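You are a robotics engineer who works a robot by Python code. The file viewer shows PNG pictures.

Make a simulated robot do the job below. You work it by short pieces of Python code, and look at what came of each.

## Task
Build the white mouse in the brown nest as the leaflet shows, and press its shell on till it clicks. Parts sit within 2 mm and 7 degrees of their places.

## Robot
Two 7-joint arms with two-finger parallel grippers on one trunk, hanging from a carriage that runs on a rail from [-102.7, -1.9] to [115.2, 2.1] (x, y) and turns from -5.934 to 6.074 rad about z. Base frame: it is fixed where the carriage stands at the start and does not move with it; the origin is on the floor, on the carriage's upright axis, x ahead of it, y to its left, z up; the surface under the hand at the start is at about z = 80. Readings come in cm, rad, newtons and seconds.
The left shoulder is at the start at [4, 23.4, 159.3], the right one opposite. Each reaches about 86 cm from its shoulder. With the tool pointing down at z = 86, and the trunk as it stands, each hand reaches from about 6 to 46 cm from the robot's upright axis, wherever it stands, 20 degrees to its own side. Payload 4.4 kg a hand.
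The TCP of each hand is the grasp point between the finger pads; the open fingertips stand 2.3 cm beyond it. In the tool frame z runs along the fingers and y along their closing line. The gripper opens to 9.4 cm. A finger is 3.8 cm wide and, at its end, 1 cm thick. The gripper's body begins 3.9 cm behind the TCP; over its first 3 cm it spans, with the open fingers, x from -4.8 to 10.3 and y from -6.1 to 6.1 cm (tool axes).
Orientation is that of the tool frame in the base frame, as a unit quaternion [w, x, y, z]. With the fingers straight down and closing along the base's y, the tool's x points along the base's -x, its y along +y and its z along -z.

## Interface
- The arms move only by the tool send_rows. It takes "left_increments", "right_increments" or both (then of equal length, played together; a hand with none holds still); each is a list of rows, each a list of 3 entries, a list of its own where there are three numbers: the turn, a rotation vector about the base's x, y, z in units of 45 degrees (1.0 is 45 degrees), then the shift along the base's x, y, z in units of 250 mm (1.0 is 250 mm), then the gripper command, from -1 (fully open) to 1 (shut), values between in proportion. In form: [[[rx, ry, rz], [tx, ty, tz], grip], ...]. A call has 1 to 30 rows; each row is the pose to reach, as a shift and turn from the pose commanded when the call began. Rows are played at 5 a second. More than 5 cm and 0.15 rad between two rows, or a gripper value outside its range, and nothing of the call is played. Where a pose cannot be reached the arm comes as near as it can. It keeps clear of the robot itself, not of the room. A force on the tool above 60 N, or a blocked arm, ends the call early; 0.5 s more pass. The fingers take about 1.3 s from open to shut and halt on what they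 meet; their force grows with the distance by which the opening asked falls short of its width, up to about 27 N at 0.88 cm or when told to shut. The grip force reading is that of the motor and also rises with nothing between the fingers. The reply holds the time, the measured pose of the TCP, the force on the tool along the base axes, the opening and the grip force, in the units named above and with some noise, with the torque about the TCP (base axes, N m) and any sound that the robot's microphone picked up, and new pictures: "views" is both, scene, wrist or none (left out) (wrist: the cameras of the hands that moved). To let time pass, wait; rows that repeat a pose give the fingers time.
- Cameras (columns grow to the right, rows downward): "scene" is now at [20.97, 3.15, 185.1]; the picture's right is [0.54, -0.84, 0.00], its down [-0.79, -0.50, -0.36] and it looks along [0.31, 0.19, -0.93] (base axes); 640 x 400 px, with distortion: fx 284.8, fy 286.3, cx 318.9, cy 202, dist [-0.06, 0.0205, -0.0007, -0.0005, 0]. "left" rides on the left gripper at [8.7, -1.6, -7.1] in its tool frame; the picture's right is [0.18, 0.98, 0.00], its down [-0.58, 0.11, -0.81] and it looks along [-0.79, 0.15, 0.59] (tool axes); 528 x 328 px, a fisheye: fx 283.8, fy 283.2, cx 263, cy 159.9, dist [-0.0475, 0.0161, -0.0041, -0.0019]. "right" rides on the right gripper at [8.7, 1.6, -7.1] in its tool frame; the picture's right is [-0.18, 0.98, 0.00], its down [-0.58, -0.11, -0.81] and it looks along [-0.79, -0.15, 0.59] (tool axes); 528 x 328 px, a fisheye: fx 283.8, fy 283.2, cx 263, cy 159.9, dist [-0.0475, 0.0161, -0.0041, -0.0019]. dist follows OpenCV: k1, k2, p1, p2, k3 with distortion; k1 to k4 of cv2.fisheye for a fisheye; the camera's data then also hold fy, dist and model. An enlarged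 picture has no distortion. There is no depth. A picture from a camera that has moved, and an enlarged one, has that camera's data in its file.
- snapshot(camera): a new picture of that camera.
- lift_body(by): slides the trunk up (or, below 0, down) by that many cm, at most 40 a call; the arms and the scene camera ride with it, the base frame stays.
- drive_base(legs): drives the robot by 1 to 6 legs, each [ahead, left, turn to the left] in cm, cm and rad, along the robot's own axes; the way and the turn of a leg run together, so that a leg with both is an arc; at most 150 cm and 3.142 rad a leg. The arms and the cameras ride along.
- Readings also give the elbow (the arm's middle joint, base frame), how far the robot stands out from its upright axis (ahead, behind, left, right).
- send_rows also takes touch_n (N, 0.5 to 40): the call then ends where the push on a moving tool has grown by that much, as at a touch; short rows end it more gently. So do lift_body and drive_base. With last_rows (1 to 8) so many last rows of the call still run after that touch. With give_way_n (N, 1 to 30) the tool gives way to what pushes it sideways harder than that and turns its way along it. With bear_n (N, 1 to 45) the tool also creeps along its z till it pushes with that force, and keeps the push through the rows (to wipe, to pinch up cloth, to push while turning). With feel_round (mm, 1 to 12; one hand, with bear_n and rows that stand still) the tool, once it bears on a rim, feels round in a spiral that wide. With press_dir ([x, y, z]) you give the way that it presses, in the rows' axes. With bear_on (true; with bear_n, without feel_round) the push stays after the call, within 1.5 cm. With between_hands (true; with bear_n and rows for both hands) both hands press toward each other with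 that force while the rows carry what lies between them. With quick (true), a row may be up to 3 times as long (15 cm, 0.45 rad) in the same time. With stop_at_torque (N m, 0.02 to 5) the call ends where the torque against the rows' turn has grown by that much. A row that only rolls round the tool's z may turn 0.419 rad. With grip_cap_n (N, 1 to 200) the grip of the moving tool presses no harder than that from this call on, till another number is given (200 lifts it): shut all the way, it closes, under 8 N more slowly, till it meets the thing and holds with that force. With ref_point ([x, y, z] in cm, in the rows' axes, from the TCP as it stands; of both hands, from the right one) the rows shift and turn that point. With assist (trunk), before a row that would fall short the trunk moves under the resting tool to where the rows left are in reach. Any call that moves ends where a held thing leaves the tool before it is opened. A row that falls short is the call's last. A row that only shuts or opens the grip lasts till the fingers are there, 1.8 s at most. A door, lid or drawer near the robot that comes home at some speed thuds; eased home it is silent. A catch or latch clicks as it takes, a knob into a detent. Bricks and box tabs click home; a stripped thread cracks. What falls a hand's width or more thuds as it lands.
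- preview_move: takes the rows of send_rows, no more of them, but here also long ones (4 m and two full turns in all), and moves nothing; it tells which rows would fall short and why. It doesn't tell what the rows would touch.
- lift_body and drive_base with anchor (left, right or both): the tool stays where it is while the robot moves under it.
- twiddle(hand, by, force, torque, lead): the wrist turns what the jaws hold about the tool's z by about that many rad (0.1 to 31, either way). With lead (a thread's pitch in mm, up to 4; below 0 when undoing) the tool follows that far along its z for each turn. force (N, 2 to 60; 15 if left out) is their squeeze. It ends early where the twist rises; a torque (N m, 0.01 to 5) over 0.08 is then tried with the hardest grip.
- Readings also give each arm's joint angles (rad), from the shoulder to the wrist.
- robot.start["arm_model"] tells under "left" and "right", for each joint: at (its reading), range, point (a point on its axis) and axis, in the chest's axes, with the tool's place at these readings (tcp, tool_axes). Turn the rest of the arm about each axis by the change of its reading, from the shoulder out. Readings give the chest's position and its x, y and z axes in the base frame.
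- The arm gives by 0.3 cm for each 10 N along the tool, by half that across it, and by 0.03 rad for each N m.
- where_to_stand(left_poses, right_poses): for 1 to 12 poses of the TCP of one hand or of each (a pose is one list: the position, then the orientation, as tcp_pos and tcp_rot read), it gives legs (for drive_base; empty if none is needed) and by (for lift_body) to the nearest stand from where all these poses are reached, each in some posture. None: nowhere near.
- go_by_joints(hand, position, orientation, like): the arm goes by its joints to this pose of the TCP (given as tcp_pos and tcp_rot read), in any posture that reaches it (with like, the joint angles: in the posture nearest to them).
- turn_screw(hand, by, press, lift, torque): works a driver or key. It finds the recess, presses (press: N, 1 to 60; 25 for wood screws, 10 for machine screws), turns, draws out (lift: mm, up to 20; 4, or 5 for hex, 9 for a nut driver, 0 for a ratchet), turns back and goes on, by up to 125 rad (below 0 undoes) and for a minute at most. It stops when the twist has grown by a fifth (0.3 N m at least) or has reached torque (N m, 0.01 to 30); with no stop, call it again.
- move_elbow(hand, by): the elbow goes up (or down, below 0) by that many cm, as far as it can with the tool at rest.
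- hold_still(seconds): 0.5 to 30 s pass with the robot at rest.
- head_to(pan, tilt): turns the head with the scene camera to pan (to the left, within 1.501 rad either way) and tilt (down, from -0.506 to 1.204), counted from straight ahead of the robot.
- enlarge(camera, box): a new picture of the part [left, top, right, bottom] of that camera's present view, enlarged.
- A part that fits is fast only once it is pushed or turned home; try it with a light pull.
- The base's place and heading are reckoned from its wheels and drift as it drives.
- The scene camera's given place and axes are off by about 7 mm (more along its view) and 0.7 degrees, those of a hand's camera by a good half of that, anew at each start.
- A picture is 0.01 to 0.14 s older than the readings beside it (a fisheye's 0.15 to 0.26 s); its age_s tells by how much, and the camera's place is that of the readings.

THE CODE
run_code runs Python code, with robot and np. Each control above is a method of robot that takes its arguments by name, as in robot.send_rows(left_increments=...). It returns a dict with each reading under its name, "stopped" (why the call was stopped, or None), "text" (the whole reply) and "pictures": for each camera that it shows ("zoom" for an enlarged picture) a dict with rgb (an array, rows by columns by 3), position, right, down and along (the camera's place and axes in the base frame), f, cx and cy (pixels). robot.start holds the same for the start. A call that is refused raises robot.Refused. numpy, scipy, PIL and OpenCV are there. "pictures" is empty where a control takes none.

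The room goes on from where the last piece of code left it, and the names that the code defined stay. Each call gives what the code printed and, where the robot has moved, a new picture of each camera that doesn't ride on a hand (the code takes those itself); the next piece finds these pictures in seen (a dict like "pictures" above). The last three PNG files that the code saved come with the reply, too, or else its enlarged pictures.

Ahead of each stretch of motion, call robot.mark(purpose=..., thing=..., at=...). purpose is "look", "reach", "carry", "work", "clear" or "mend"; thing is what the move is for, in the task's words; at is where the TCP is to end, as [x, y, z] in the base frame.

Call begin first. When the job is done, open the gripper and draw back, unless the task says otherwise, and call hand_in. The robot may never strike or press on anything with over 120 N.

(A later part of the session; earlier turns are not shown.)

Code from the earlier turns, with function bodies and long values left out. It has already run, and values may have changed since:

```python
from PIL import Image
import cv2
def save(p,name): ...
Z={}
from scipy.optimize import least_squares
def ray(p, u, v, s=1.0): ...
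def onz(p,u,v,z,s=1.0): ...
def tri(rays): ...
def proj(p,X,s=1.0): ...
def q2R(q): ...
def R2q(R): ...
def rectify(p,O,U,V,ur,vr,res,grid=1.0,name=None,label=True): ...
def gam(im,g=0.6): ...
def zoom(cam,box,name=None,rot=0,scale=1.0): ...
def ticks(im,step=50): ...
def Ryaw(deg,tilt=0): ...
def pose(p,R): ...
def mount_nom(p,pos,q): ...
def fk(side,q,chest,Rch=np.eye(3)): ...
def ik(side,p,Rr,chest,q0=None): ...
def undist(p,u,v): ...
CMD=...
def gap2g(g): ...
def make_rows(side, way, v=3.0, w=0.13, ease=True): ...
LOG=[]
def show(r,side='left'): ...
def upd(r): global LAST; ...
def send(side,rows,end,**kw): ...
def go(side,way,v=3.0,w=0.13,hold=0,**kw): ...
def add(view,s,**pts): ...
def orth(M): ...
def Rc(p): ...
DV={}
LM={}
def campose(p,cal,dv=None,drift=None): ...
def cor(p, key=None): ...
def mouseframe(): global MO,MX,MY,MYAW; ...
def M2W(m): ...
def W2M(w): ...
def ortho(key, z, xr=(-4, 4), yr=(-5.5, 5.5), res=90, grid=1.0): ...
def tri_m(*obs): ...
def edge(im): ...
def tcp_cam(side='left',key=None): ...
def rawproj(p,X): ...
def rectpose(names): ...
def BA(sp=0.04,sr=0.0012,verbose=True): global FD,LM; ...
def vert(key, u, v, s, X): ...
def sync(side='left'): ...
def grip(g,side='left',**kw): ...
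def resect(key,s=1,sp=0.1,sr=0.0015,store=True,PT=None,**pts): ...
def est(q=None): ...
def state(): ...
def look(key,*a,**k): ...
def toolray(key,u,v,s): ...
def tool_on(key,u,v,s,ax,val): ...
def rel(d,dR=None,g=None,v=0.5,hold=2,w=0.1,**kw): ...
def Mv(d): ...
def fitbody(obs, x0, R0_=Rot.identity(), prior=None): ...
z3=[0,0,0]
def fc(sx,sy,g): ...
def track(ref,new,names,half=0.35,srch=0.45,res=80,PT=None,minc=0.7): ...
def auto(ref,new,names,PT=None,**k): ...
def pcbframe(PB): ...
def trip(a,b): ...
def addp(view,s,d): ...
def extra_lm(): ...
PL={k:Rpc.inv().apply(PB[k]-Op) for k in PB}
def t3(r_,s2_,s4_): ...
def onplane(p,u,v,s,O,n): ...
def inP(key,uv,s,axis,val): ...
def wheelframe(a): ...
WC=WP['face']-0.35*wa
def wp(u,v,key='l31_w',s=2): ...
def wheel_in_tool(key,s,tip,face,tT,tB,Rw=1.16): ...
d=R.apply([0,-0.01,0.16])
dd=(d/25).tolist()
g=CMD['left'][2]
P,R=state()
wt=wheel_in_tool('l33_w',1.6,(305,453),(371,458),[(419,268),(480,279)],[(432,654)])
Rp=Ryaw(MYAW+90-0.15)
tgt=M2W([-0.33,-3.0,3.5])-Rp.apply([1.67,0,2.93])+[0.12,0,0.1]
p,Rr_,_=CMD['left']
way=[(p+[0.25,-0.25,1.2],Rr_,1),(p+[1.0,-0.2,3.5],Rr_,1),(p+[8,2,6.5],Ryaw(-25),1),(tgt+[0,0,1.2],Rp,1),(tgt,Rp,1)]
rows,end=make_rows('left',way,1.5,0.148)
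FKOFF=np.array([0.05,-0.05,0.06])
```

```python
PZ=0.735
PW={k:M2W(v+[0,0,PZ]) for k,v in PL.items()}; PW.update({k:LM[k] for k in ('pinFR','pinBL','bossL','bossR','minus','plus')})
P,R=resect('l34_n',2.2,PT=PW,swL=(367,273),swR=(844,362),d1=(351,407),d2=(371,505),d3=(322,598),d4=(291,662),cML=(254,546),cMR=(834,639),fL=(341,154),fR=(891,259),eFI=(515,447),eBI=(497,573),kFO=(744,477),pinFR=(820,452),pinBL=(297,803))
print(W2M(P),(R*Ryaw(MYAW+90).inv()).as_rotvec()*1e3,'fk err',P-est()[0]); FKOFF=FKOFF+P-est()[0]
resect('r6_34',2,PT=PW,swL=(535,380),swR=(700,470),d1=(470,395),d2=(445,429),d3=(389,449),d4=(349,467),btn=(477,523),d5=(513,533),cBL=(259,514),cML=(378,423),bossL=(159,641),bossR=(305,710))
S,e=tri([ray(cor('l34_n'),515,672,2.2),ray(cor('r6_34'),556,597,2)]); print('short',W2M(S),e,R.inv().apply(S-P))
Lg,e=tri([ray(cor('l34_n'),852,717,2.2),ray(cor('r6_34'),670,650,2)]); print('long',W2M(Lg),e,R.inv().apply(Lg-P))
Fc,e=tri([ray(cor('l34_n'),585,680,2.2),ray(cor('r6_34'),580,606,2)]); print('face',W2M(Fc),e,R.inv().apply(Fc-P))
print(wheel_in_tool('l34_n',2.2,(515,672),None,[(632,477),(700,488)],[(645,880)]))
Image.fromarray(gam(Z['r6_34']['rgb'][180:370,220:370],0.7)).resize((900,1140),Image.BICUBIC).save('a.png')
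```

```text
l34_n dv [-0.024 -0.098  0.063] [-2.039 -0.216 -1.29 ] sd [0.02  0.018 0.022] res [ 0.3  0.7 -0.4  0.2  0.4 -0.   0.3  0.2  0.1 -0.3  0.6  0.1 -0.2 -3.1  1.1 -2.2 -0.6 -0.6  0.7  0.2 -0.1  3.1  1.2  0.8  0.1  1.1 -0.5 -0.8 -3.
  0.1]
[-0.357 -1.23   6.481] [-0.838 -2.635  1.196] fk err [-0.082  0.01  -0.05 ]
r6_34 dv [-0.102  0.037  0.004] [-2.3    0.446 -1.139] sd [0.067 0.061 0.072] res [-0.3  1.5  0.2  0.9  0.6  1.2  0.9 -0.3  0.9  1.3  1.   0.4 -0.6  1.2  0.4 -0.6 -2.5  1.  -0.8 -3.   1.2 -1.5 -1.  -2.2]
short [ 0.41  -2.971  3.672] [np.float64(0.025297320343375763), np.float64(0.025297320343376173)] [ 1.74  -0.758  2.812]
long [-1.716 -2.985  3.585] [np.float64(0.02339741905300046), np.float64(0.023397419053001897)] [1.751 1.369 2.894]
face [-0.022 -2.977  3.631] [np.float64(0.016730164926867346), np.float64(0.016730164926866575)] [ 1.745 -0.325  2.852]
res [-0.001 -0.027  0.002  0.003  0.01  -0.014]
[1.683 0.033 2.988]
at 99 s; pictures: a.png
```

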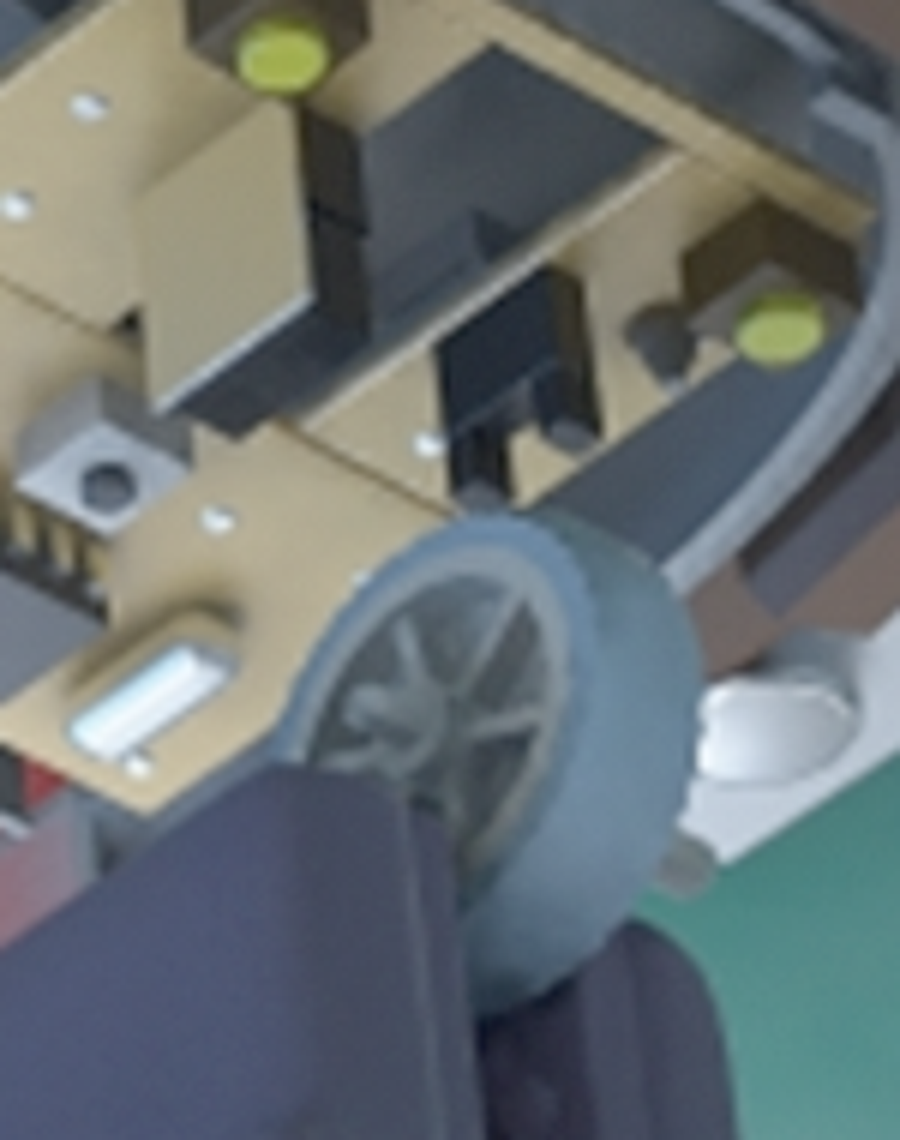

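```python
def cr(u,v): return ((220+(u+.5)/6)*2-.5,(180+(v+.5)/6)*2-.5)
resect('s5_n',2,PT=PW,sr=0.003,swL=(948,431),swR=(818,651),d1=(871,387),d2=(815,371),d3=(772,317),d4=(740,279),btn=(691,423),d5=(642,484),d6=(611,551),d7=(490,486),cBL=(648,191),cBR=(458,494))
for k,(l_,r_,s_) in dict(eFI=((515,447),(370,330),(866,483)),eBI=((497,573),(238,440),(803,441)),plF=((446,432),(312,298),(887,441)),plB=((428,568),(155,412),(823,400)),kFO=((744,477),(600,437),(789,578)),kFI=((708,472),(562,415),(804,558))).items():
    x,e=tri([ray(cor('l34_n'),*l_,2.2)]*2+[ray(cor('r6_34'),*cr(*r_),2),ray(cor('s5_n'),*s_,2)]); print(k,W2M(x)-[0,0,PZ],np.round(e,3))
print('enc base front inner',W2M(onz(cor('l34_n'),521,349,MO[2]+PZ,2.2)),'fork base',W2M(onz(cor('l34_n'),702,401,MO[2]+PZ,2.2)),'slot',W2M(onz(cor('l34_n'),547,226,MO[2]+PZ,2.2)),W2M(onz(cor('l34_n'),726,262,MO[2]+PZ,2.2)))
print('seam',W2M(onplane(cor('l34_n'),488,397,2.2,M2W([0,-3.48,0]),MY))-[0,0,PZ],'fork bottom',W2M(onplane(cor('r6_34'),*cr(515,385),2,M2W([-0.77,0,0]),MX))-[0,0,PZ])
S,e=tri([ray(cor('l34_n'),515,672,2.2),ray(cor('r6_34'),560.3,594.7,2)]); print('short',W2M(S),e,R.inv().apply(S-P))
Fc,e=tri([ray(cor('l34_n'),585,680,2.2),ray(cor('r6_34'),583.3,601.3,2)]); print('face',W2M(Fc),e,R.inv().apply(Fc-P))
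for uv in [(515,672),(852,717),(722,700)]: print(tool_on('l34_n',*uv,2.2,2,2.91))
```

```text
s5_n dv [-0.017  0.     0.06 ] [ 0.02  -0.313  2.73 ] sd [0.093 0.093 0.088] res [-0.2  0.1 -1.2 -0.6  0.6  0.   0.4  0.2  1.  -0.2  0.4 -0.6 -0.4 -0.3  0.8  0.   0.   0.6  0.5 -0.4 -1.2 -1.5 -0.8  2.5]
eFI [ 0.49  -3.468  1.155] [0.042 0.042 0.05  0.127]
eBI [ 0.483 -2.587  1.204] [0.026 0.026 0.034 0.083]
plF [ 0.963 -3.505  1.242] [0.013 0.013 0.013 0.017]
plB [ 0.975 -2.56   1.264] [0.011 0.011 0.035 0.037]
kFO [-1.035 -3.358  0.911] [0.016 0.016 0.019 0.015]
kFI [-0.765 -3.385  0.96 ] [0.017 0.017 0.009 0.027]
enc base front inner [ 0.506 -3.492  0.735] fork base [-0.783 -3.374  0.735] slot [ 0.463 -4.293  0.735] [-0.723 -4.292  0.735]
seam [ 0.709 -3.48   0.692] fork bottom [-0.77  -3.119  0.603]
short [ 0.408 -3.019  3.692] [np.float64(0.004308970485042057), np.float64(0.0043089704850383815)] [ 1.788 -0.756  2.793]
face [-0.031 -2.999  3.599] [np.float64(0.020897222448191997), np.float64(0.020897222448187872)] [ 1.767 -0.317  2.885]
[ 1.704 -0.747  2.91 ]
[1.768 1.374 2.91 ]
[1.741 0.545 2.91 ]
at 99 s; pictures: none, as the robot has not moved
```

```python
WT=np.array([1.76,0,2.87])
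PF=['swL','swR','d1','d2','d3','d4','cML','fL','fR','pinBL']
_ref=['l34_n']
def wmeas(key,name=None,sc=1.5):
    global FKOFF
    P,R=est(); f=W2M(P+R.apply(WT))-[0,0,PZ]
    look(key,M2W([0,-2.8,1.5]),3.3,name,sc)
    pts=track('l34_n',key,PF,half=0.26,PT=PW,minc=0.75)
    P,R=resect(key,1,PT=PW,**pts)
    e={k:np.linalg.norm(proj(cor(key),PW[k])[0]-v) for k,v in pts.items()}; bad=[k for k in e if e[k]>max(1.5,2.5*np.median(list(e.values())))]
    if bad: P,R=resect(key,1,PT=PW,**{k:v for k,v in pts.items() if k not in bad})
    m=W2M(P+R.apply(WT))-[0,0,PZ]; print('wheel centre vis',m,'fk',f); FKOFF=FKOFF+P-est()[0]; return m
p,Rr_,_=CMD['left']
r=go('left',[(p+Mv([0.09,-0.03,-0.4]),Rr_,1),(p+Mv([0.09,-0.03,-1.4]),Rr_,1)],v=0.25,hold=3)
m=wmeas('l35_n','a.png')
```

```text
t 100.9 stop None pos [54.89, 13.07, 86.82] F [-0.5, -0.7, 0.4] T [0.02, 0.0, -0.05] gap 0.59 gf 16.3 elb [22.7, 16.8, 108.75] chest [23.06, 0.44, 145.25]
  extra {'left_mean force': [-0.11, 0.49, 0.08], 'right_mean force': [0.21, -0.02, 0.31], "left joints allow a turn about the tool's z of": [6.283, 0.0]}
lost d1 0.67
lost d2 0.49
lost d3 0.64
l35_n dv [ 0.019 -0.014  0.051] [ 0.255 -0.065 -0.236] sd [0.019 0.018 0.025] res [ 0.2  0.2 -0.5  0.5 -0.2 -0.7  0.1 -0.3  0.4 -0.2  0.  -0.5 -0.1  1.2]
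wheel centre vis [-0.19  -3.115  1.465] fk [-0.118 -3.139  1.499]
at 101 s; pictures: scene, a.png
```

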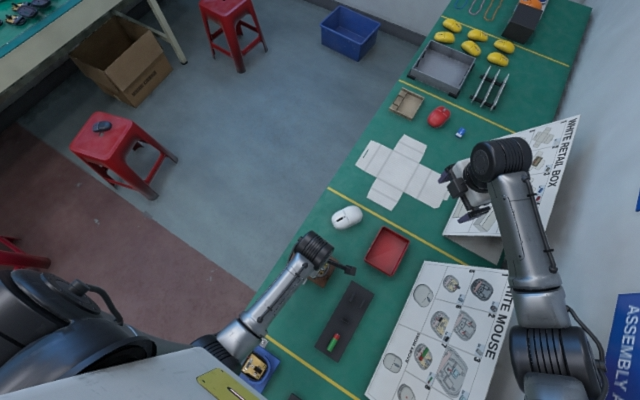

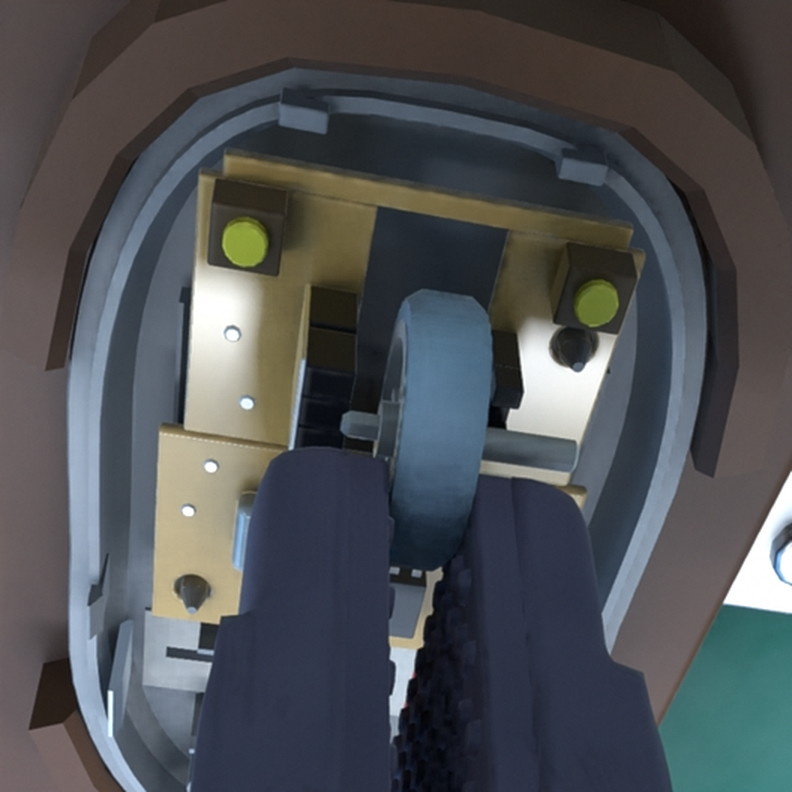

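```python
r=rel(Mv([-0.12,0.08,-0.06]),v=0.1,hold=3)
m=wmeas('l36_n'); print(r['left_joint angles'])
if -0.36<m[0]<-0.265:
    r=rel(Mv([(-0.31-m[0])*0.7,(-3.02-m[1])*0.7,1.14-m[2]]),v=0.08,hold=3)
    m=wmeas('l37_n','a.png'); print(r['left_joint angles'])
```

```text
t 102.2 stop None pos [54.89, 13.13, 86.76] F [-0.6, 0.3, 0.1] T [-0.02, -0.01, -0.01] gap 0.59 gf 16.6 elb [22.47, 17.01, 108.66] chest [23.06, 0.44, 145.25]
  extra {'left_mean force': [-0.03, -0.17, 0.09], 'right_mean force': [-0.2, -0.17, -0.14], "left joints allow a turn about the tool's z of": [6.283, 0.0]}
lost d1 0.7
lost d2 0.56
lost d3 0.62
l36_n dv [-0.042  0.028  0.024] [ 0.396 -0.195  0.927] sd [0.019 0.018 0.024] res [ 0.1  0.  -0.2 -0.3  0.2 -0.6  0.1 -0.2 -0.2  0.5 -0.1 -0.5  0.2  1.1]
wheel centre vis [-0.286 -3.029  1.393] fk [-0.392 -3.038  1.34 ]
[-0.201, -0.176, -0.117, 1.672, -0.195, -1.492, 1.689]
t 103.9 stop None pos [54.85, 13.25, 86.45] F [-0.2, 0.0, -0.1] T [0.0, -0.01, 0.02] gap 0.59 gf 16.9 elb [22.47, 17.01, 108.66] chest [23.06, 0.44, 145.25]
  extra {'left_mean force': [0.12, -0.14, -0.14], 'right_mean force': [-0.2, -0.36, -0.19], "left joints allow a turn about the tool's z of": [6.283, 0.0]}
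lost d1 0.72
lost d2 0.52
lost d3 0.59
l37_n dv [-0.008 -0.082 -0.074] [ 0.249 -0.429  0.537] sd [0.019 0.018 0.024] res [ 0.4 -0.  -0.2 -0.2  0.1 -0.5  0.1 -0.2  0.5  0.3 -0.6 -0.8 -0.2  1.5]
wheel centre vis [-0.292 -2.999  1.141] fk [-0.257 -2.969  1.141]
[-0.199, -0.175, -0.115, 1.663, -0.194, -1.485, 1.689]
at 104 s; pictures: scene, a.png
```

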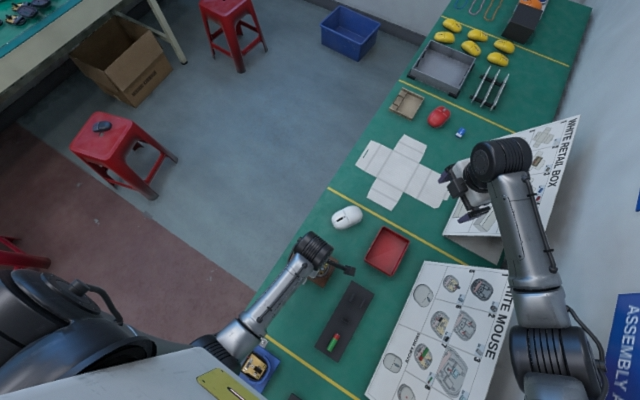

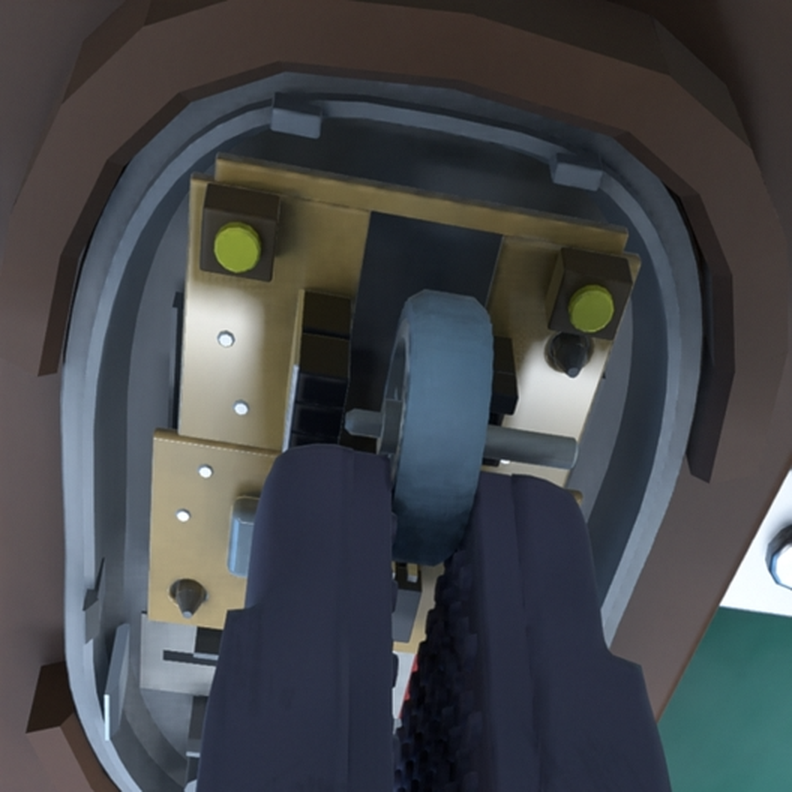

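```python
cm=CMD['left'][1]
r=rel(Mv([-0.01,-0.02,-0.40]),v=0.07,hold=3,touch_n=2.0)
if r['stopped']: CMD['left'][1]=cm
m=wmeas('l38_n','a.png'); look('r6_38',M2W([0,-2.5,1.5]),3,'b.png',1.6)
```

```text
t 106.1 stop None pos [54.79, 13.3, 86.15] F [0.2, -0.2, -0.2] T [-0.03, 0.03, 0.0] gap 0.59 gf 16.2 elb [22.47, 17.01, 108.66] chest [23.06, 0.44, 145.25]
  extra {'left_mean force': [-0.05, -0.34, 0.62], 'right_mean force': [-0.05, -0.02, 0.18], "left joints allow a turn about the tool's z of": [6.283, 0.0]}
lost d2 0.55
lost d3 0.56
l38_n dv [-0.027 -0.274  0.183] [ 6.471 -4.82   4.499] sd [0.018 0.018 0.024] res [  5.1  -6.7  -1.1  -6.8  -6.1  18.  -14.1  27.    6.3 -10.    7.4  -3.8  -2.8  -5.9   4.5 -10.3]
l38_n dv [-0.031 -0.134 -0.003] [ 1.252 -2.465  4.322] sd [0.018 0.018 0.024] res [ 1.9 -4.3  1.  -3.9 -9.4 21.8  2.1 -4.4  3.7 -2.6 -0.3 -4.1  1.  -2.2]
wheel centre vis [-0.374 -2.955  0.757] fk [-0.336 -2.923  0.728]
at 106 s; pictures: scene, a.png, b.png
```

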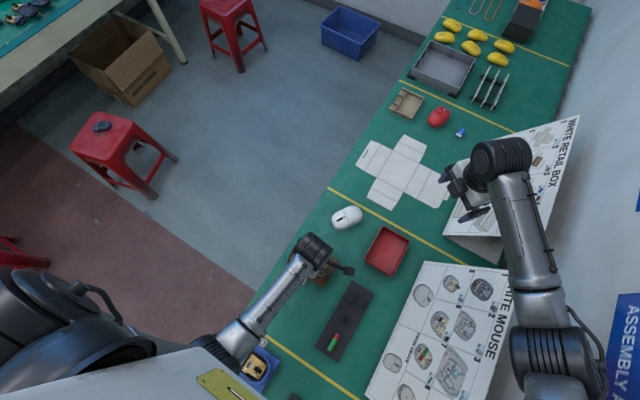

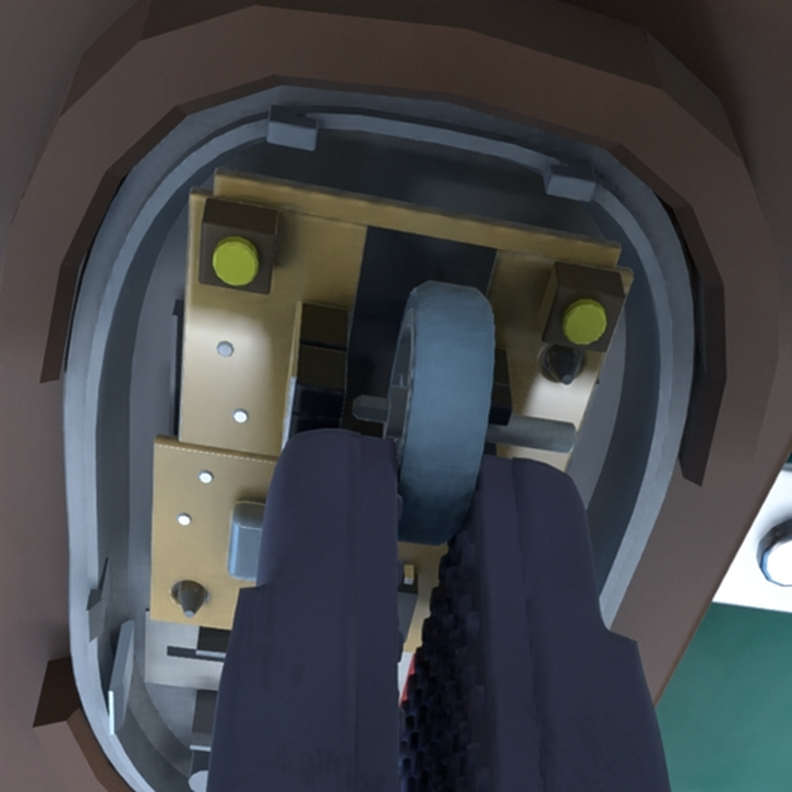

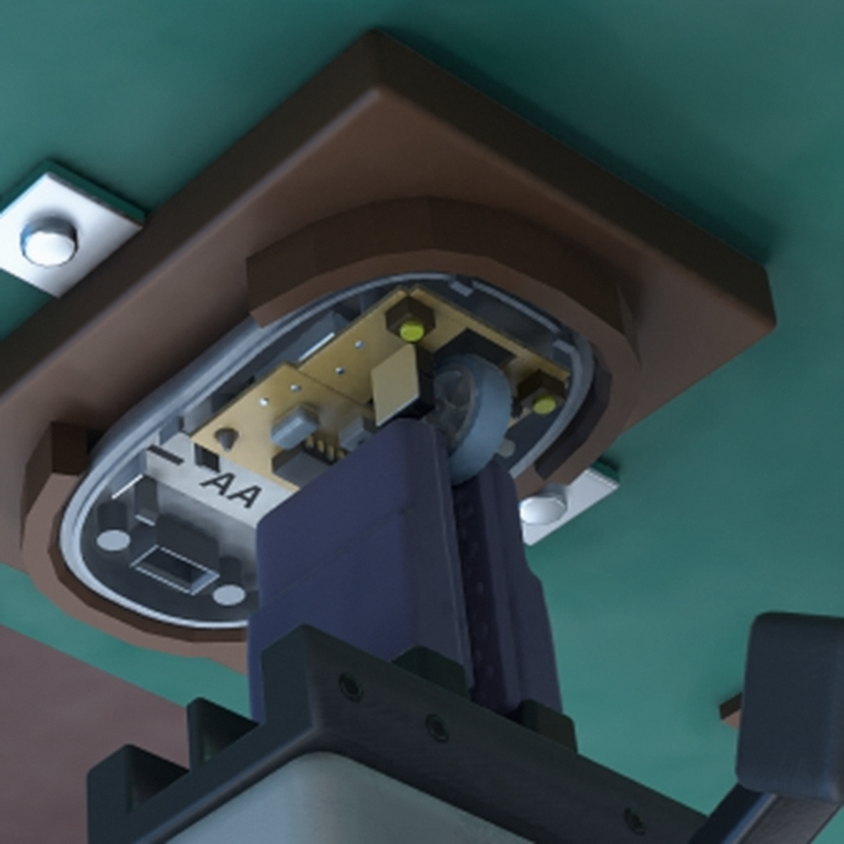

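```python
PF[:]=['swL','swR','cML','fL','fR','pinBL','pinFR']
m=wmeas('l38_n')
print(tool_on('l38_n',352,406,1.5,2,2.87),tool_on('l38_n',573,437,1.5,2,2.87),tool_on('l34_n',515,672,2.2,2,2.87),tool_on('l34_n',852,717,2.2,2,2.87))
def closeup(key,name):
    look(key,M2W([-0.2,-3,1.45]),1.5); im=cv2.resize(gam(Z[key]['rgb'],0.55),None,fx=1.8,fy=1.8,interpolation=cv2.INTER_CUBIC)
    sq=M2W(np.array([[0.495,-3.17,0.56],[0.495,-2.87,0.56],[0.495,-2.87,0.86],[0.495,-3.17,0.86]])+[0,0,PZ])
    cv2.polylines(im,[np.round(proj(cor(key),sq,1.8)).astype(np.int32)],True,(255,0,0),1); Image.fromarray(im).save(name)
closeup('l38_c','a.png')
```

```text
l38_n dv [-0.046 -0.138 -0.066] [ 0.871 -0.729  1.539] sd [0.018 0.017 0.023] res [-0.4 -0.6 -0.1 -1.1  0.3 -0.2  1.5  0.9 -1.4 -1.6 -0.1  2.1  0.2  0.6]
wheel centre vis [-0.388 -2.958  0.693] fk [-0.378 -2.957  0.758]
[ 1.748 -0.761  2.87 ] [1.796 1.358 2.87 ] [ 1.731 -0.75   2.87 ] [1.795 1.362 2.87 ]
at 106 s; pictures: a.png
```

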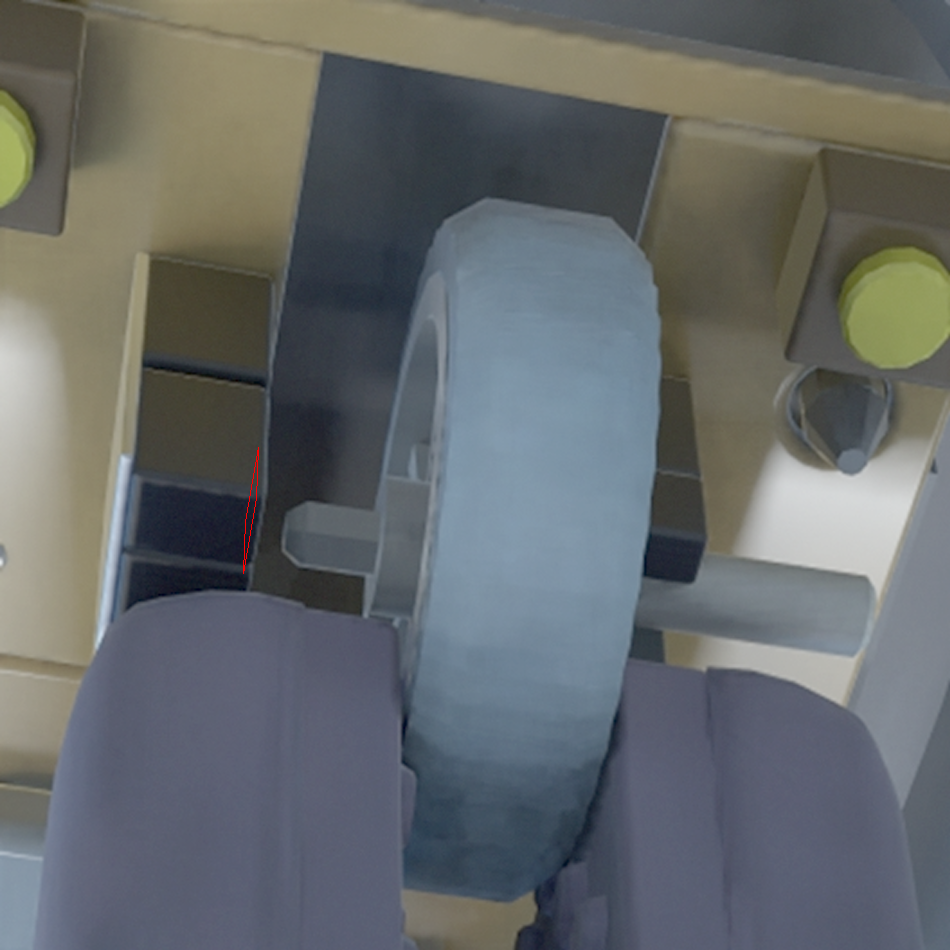

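```python
robot.mark(purpose='work',thing='scroll wheel into the encoder',at=(est()[0]+Mv([0.42,-0.06,0])).tolist())
r=rel(Mv([0.09,-0.065,0.0]),v=0.05,hold=3)
m=wmeas('l39_n'); closeup('l39_c','a.png')
```

```text
t 107.6 stop None pos [54.81, 13.21, 86.07] F [-0.7, 1.6, 0.5] T [0.03, 0.05, -0.03] gap 0.59 gf 16.1 elb [23.02, 16.91, 108.53] chest [23.05, 0.46, 145.25]
  extra {'left_mean force': [-0.57, 1.16, -0.11], 'right_mean force': [-0.31, -0.2, -0.2], "left joints allow a turn about the tool's z of": [6.283, 0.0]}
l39_n dv [-0.081  0.019  0.02 ] [-0.026  0.226 -0.521] sd [0.018 0.017 0.023] res [ 0.8  0.7 -0.   0.7  0.5 -0.7 -0.3 -0.5 -0.1 -0.3 -0.9  0.4  0.1 -0.3]
wheel centre vis [-0.332 -3.03   0.72 ] fk [-0.331 -3.102  0.697]
at 108 s; pictures: scene, a.png
```

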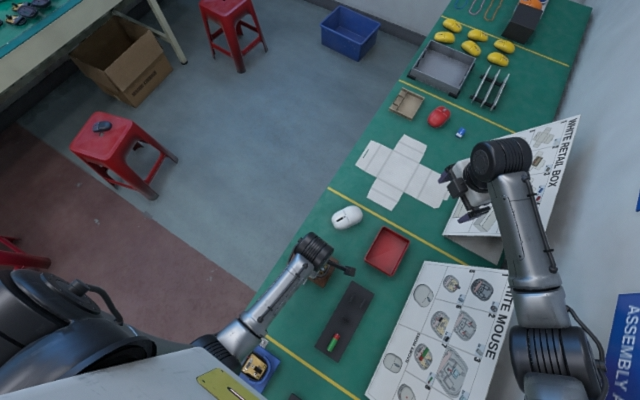

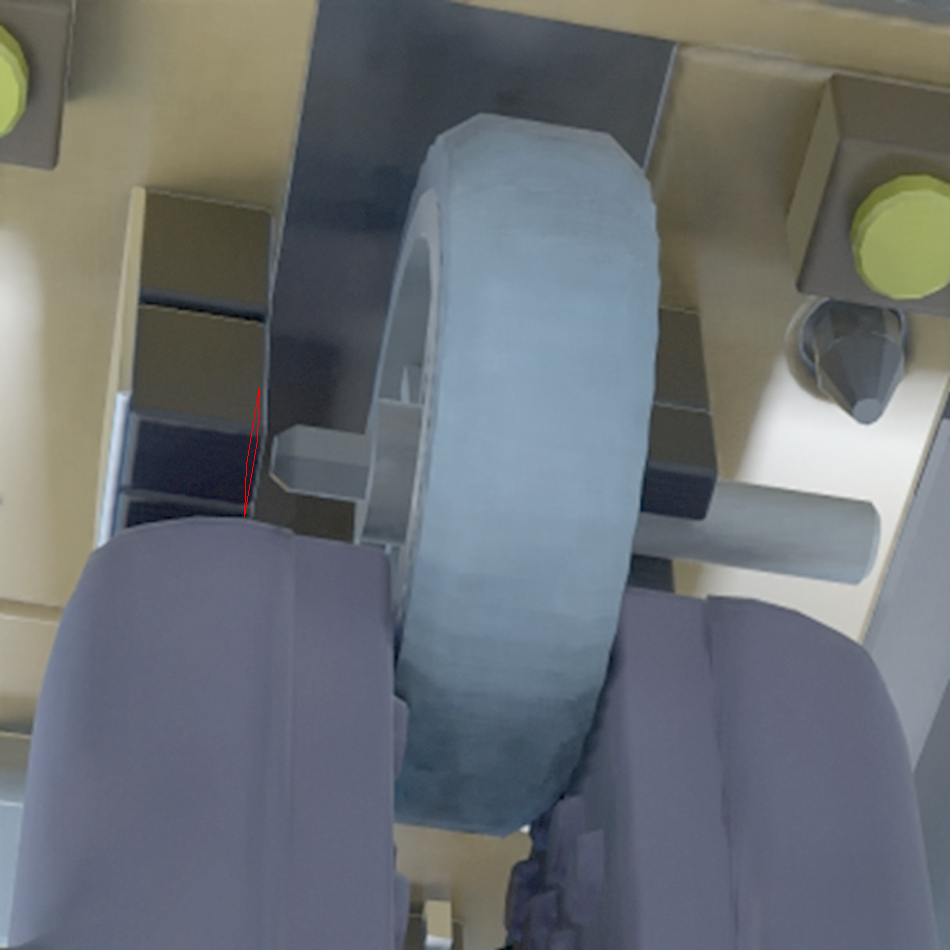

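```python
cm=CMD['left'][1]
r=rel(Mv([0.38,0.01,0.0]),v=0.06,hold=3,touch_n=4.0)
if r['stopped']: CMD['left'][1]=cm
m=wmeas('l40_n'); closeup('l40_c','a.png')
```

```text
t 110.1 stop stopped in row 10 (left hand): the force on the tool changed by as much as was asked; the commanded pose now lies on the row's line, as far along as the tool got pos [55.06, 13.16, 86.06] F [-2.2, 2.1, 0.3] T [0.06, 0.05, -0.03] gap 0.59 gf 16.3 elb [23.1, 17.27, 108.25] chest [23.04, 0.46, 145.25]
  extra {'left_mean force': [-3.41, 1.21, 0.84], 'right_mean force': [-0.21, 0.03, 0.0], "left joints allow a turn about the tool's z of": [6.283, 0.0], 'stopped in row 10 (left hand)': "the force on the tool changed by as much as was asked; the commanded pose now lies on the row's line, as far along as the tool got"}
l40_n dv [-0.023 -0.052  0.012] [-0.533  0.364 -0.338] sd [0.018 0.018 0.023] res [ 0.3  1.  -0.   0.9 -0.1 -1.3 -0.8 -0.8  0.1  0.3  0.3  0.3  0.2 -0.5]
wheel centre vis [-0.086 -2.983  0.712] fk [-0.074 -2.979  0.698]
at 110 s; pictures: scene, a.png
```

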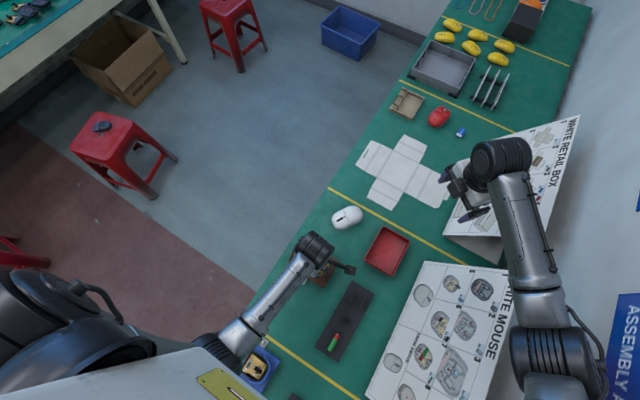

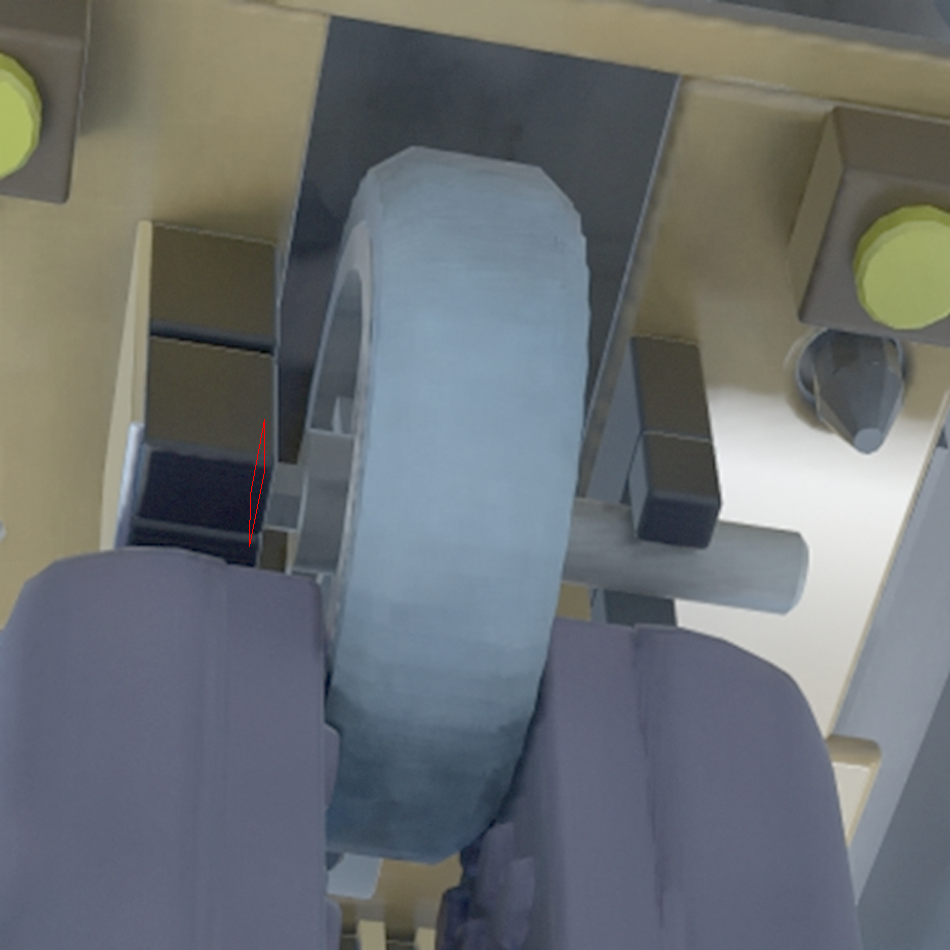

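```python
r=rel(Mv([0.16,0.015,0.01]),v=0.04,hold=3,touch_n=5.0)
if r['stopped']: CMD['left'][1]=cm
m=wmeas('l41_n'); closeup('l41_c','a.png')
```

```text
t 112.0 stop None pos [55.14, 13.2, 86.09] F [-4.2, 0.6, 2.3] T [0.01, 0.08, -0.03] gap 0.59 gf 16.1 elb [23.65, 17.15, 108.36] chest [23.02, 0.45, 145.25]
  extra {'left_mean force': [-3.94, 0.89, 1.15], 'right_mean force': [-0.04, 0.05, -0.1], "left joints allow a turn about the tool's z of": [6.283, 0.0]}
lost pinBL 0.68
l41_n dv [-0.01   0.021 -0.032] [-0.474 -0.11  -0.055] sd [0.018 0.019 0.025] res [ 0.9  1.7  0.5  0.5 -0.1 -1.  -1.1 -0.6 -0.3  0.2  0.1 -0.8]
wheel centre vis [-0.049 -2.975  0.725] fk [-0.023 -3.008  0.758]
at 112 s; pictures: scene, a.png
```

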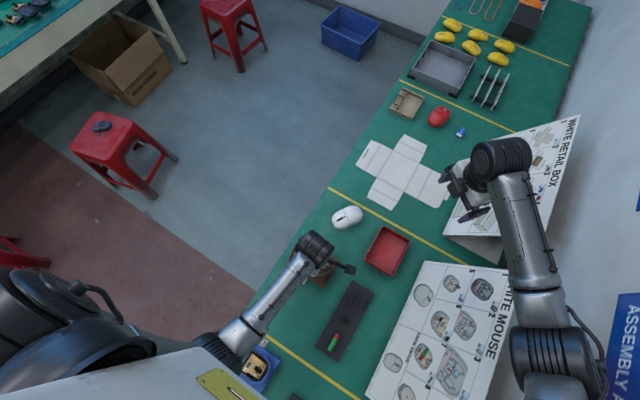

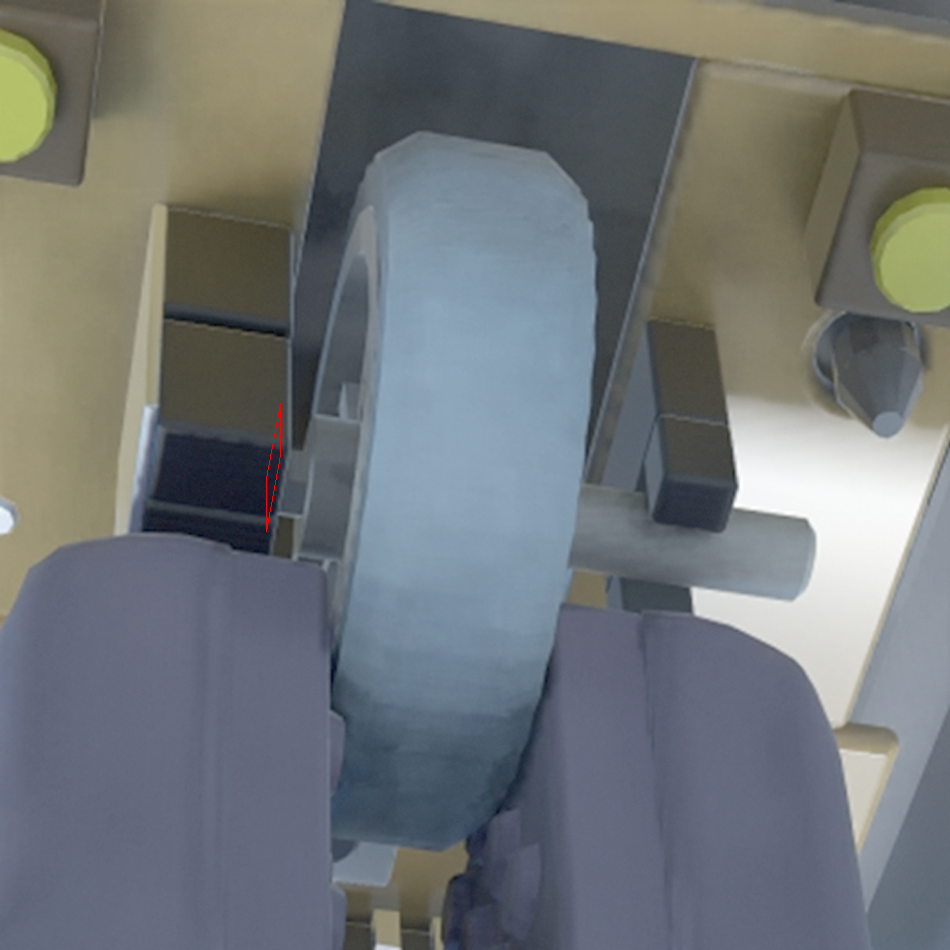

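```python
r=rel(Mv([0.16,0.0,0.0]),v=0.04,hold=3,touch_n=4.0)
if r['stopped']: CMD['left'][1]=cm
m=wmeas('l42_n'); closeup('l42_c','a.png')
```

```text
t 113.8 stop None pos [55.19, 13.2, 86.11] F [-5.0, 1.9, 1.9] T [0.0, 0.11, -0.1] gap 0.59 gf 17.0 elb [23.33, 16.89, 108.56] chest [22.99, 0.39, 145.36]
  extra {'left_mean force': [-4.74, 1.72, 2.16], 'right_mean force': [0.19, 0.37, 0.09], "left joints allow a turn about the tool's z of": [6.283, 0.0]}
lost pinBL 0.61
l42_n dv [-0.063  0.071 -0.048] [-0.389 -0.229 -0.466] sd [0.018 0.019 0.025] res [ 1.6  1.9  1.   0.7 -1.2 -1.1 -0.7 -0.6 -0.6  0.5 -0.2 -1.5]
wheel centre vis [-0.013 -2.965  0.709] fk [ 0.043 -3.021  0.853]
at 114 s; pictures: scene, a.png
```

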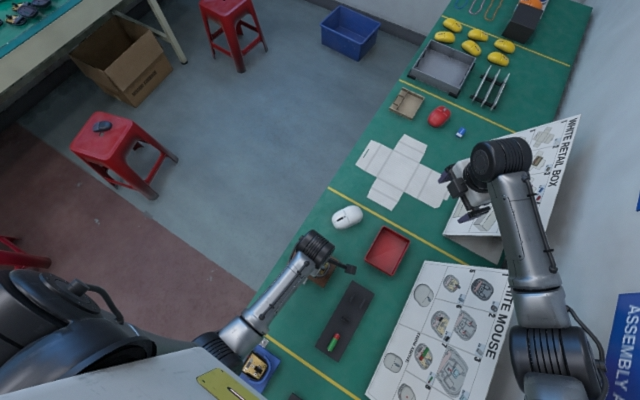

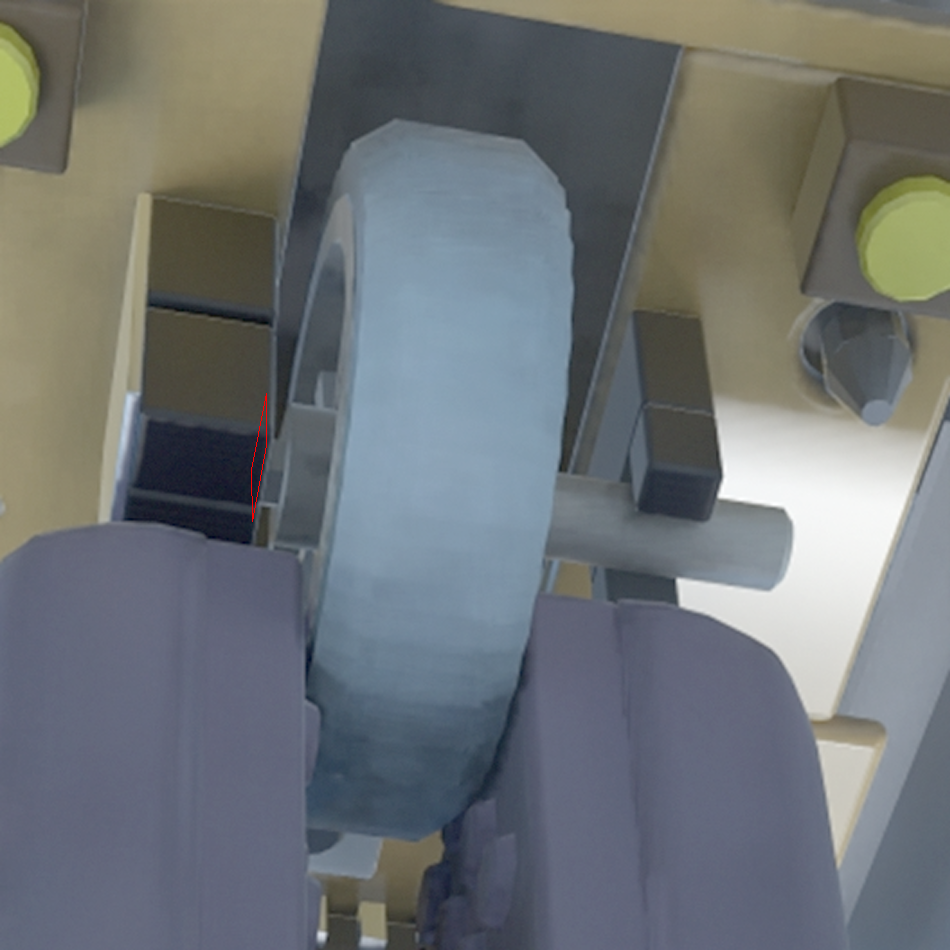

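```python
r=rel(Mv([0.14,0.02,0.02]),v=0.05,hold=3,touch_n=4.0)
if r['stopped']: CMD['left'][1]=cm
m=wmeas('l43_n'); closeup('l43_c','a.png')
print([l['text'] for l in LOG[-4:] if 'click' in l['text'] or 'sound' in l['text'] or 'heard' in l['text']])
```

```text
t 114.9 stop stopped in row 3 (left hand): the force on the tool changed by as much as was asked; the commanded pose now lies on the row's line, as far along as the tool got pos [55.11, 13.31, 86.02] F [-3.1, 0.7, -0.1] T [0.06, 0.12, -0.05] gap 0.59 gf 16.7 elb [23.77, 16.98, 108.51] chest [23.01, 0.38, 145.36]
  extra {"left joints allow a turn about the tool's z of": [6.283, 0.0], 'stopped in row 3 (left hand)': "the force on the tool changed by as much as was asked; the commanded pose now lies on the row's line, as far along as the tool got"}
lost pinBL 0.59
l43_n dv [-0.06   0.073 -0.069] [-0.32  -0.708  0.146] sd [0.018 0.019 0.025] res [ 1.9  2.5  0.9  0.3 -1.4 -0.7 -0.6 -0.5 -0.6  0.2 -0.3 -2. ]
l43_n dv [-0.046  0.055 -0.053] [-0.134 -0.065 -0.165] sd [0.019 0.02  0.027] res [ 1.   0.7 -0.5 -0.3  0.1  0.4 -0.6  0.8 -0.1 -1.7]
wheel centre vis [ 0.008 -2.98   0.725] fk [ 0.014 -2.937  0.751]
[]
at 115 s; pictures: scene, a.png
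```

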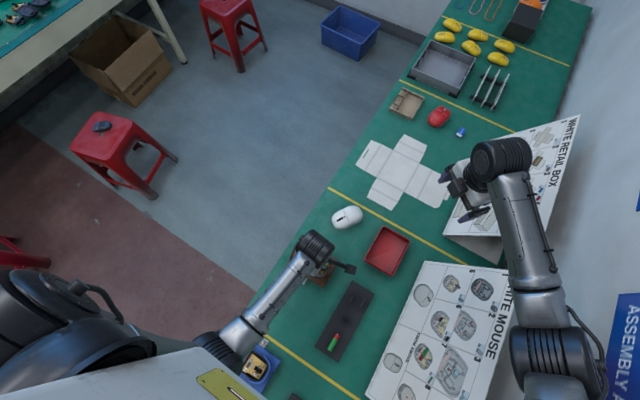

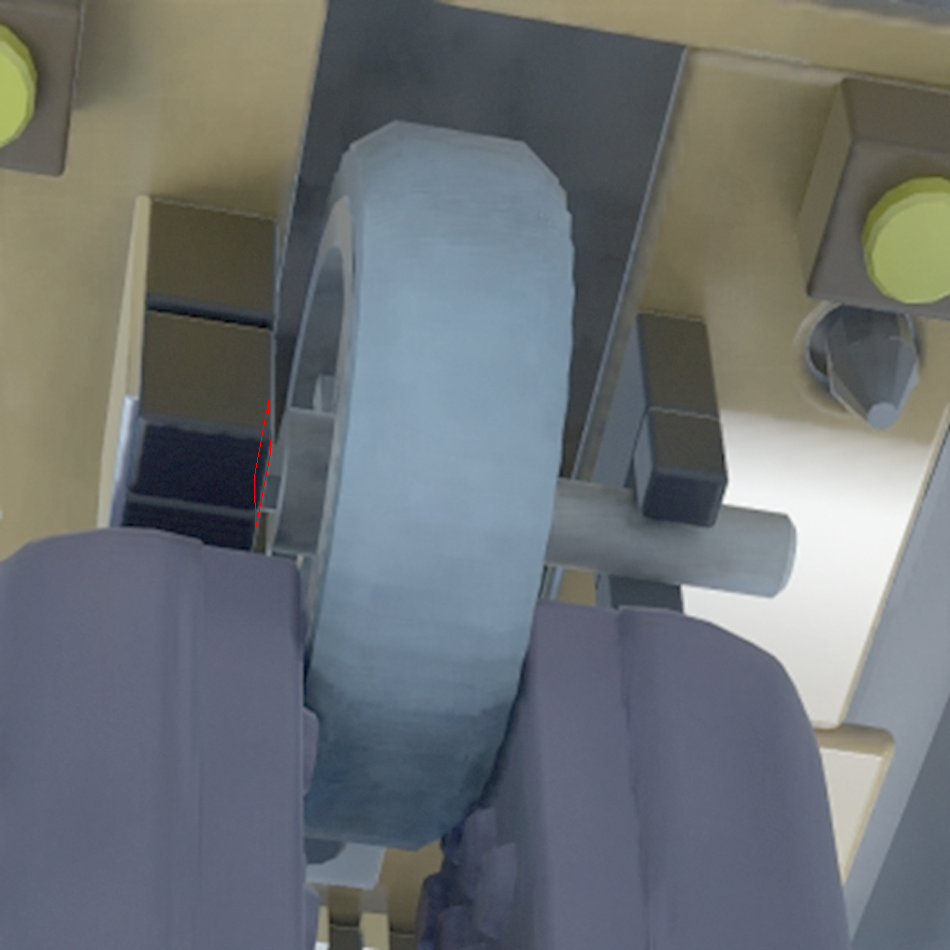

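```python
robot.mark(purpose='clear',thing='scroll wheel',at=(est()[0]+[0,0,2]).tolist())
d=Mv([-0.09,0.01,0.02]); dd=(d/25).tolist(); g=gap2g(1.5)
r=send('left',[[z3,dd,1.0],[z3,dd,1.0],[z3,dd,g],[z3,dd,g]],[CMD['left'][0]+d,CMD['left'][1],g])
m=wmeas('l44_n'); closeup('l44_c','a.png')
DV['s5'],DV['r6']=DV['s5'],DV['r6']
a_=look('s3_d',LM['dong'],2.5); b_=look('r6_d',LM['dong']-[0,0,0.7],2.5)
Image.fromarray(gam(np.hstack([np.pad(a_['rgb'],((0,131),(0,0),(0,0))),b_['rgb']]),0.7)).save('b.png'); print(LM['dong'])
```

```text
t 116.5 stop None pos [55.27, 13.24, 86.03] F [0.0, 0.1, 0.1] T [0.0, 0.01, -0.02] gap 1.47 gf 0.1 elb [23.27, 16.99, 108.52] chest [23.14, 0.37, 145.34]
  extra {'left_mean force': [-1.19, 0.61, 0.57], 'right_mean force': [-0.06, 0.15, 0.27], "left joints allow a turn about the tool's z of": [6.283, 0.0]}
lost cML 0.52
lost pinBL 0.33
l44_n dv [-0.053  0.102  0.052] [ 0.374  0.786 -1.05 ] sd [0.018 0.022 0.029] res [ 0.2 -0.7 -0.9  0.7  0.4 -0.9 -0.3  0.   0.7  1.1]
wheel centre vis [ 0.151 -3.042  0.701] fk [ 0.174 -2.975  0.585]
[61.556 19.879 81.734]
at 117 s; pictures: scene, a.png, b.png
```

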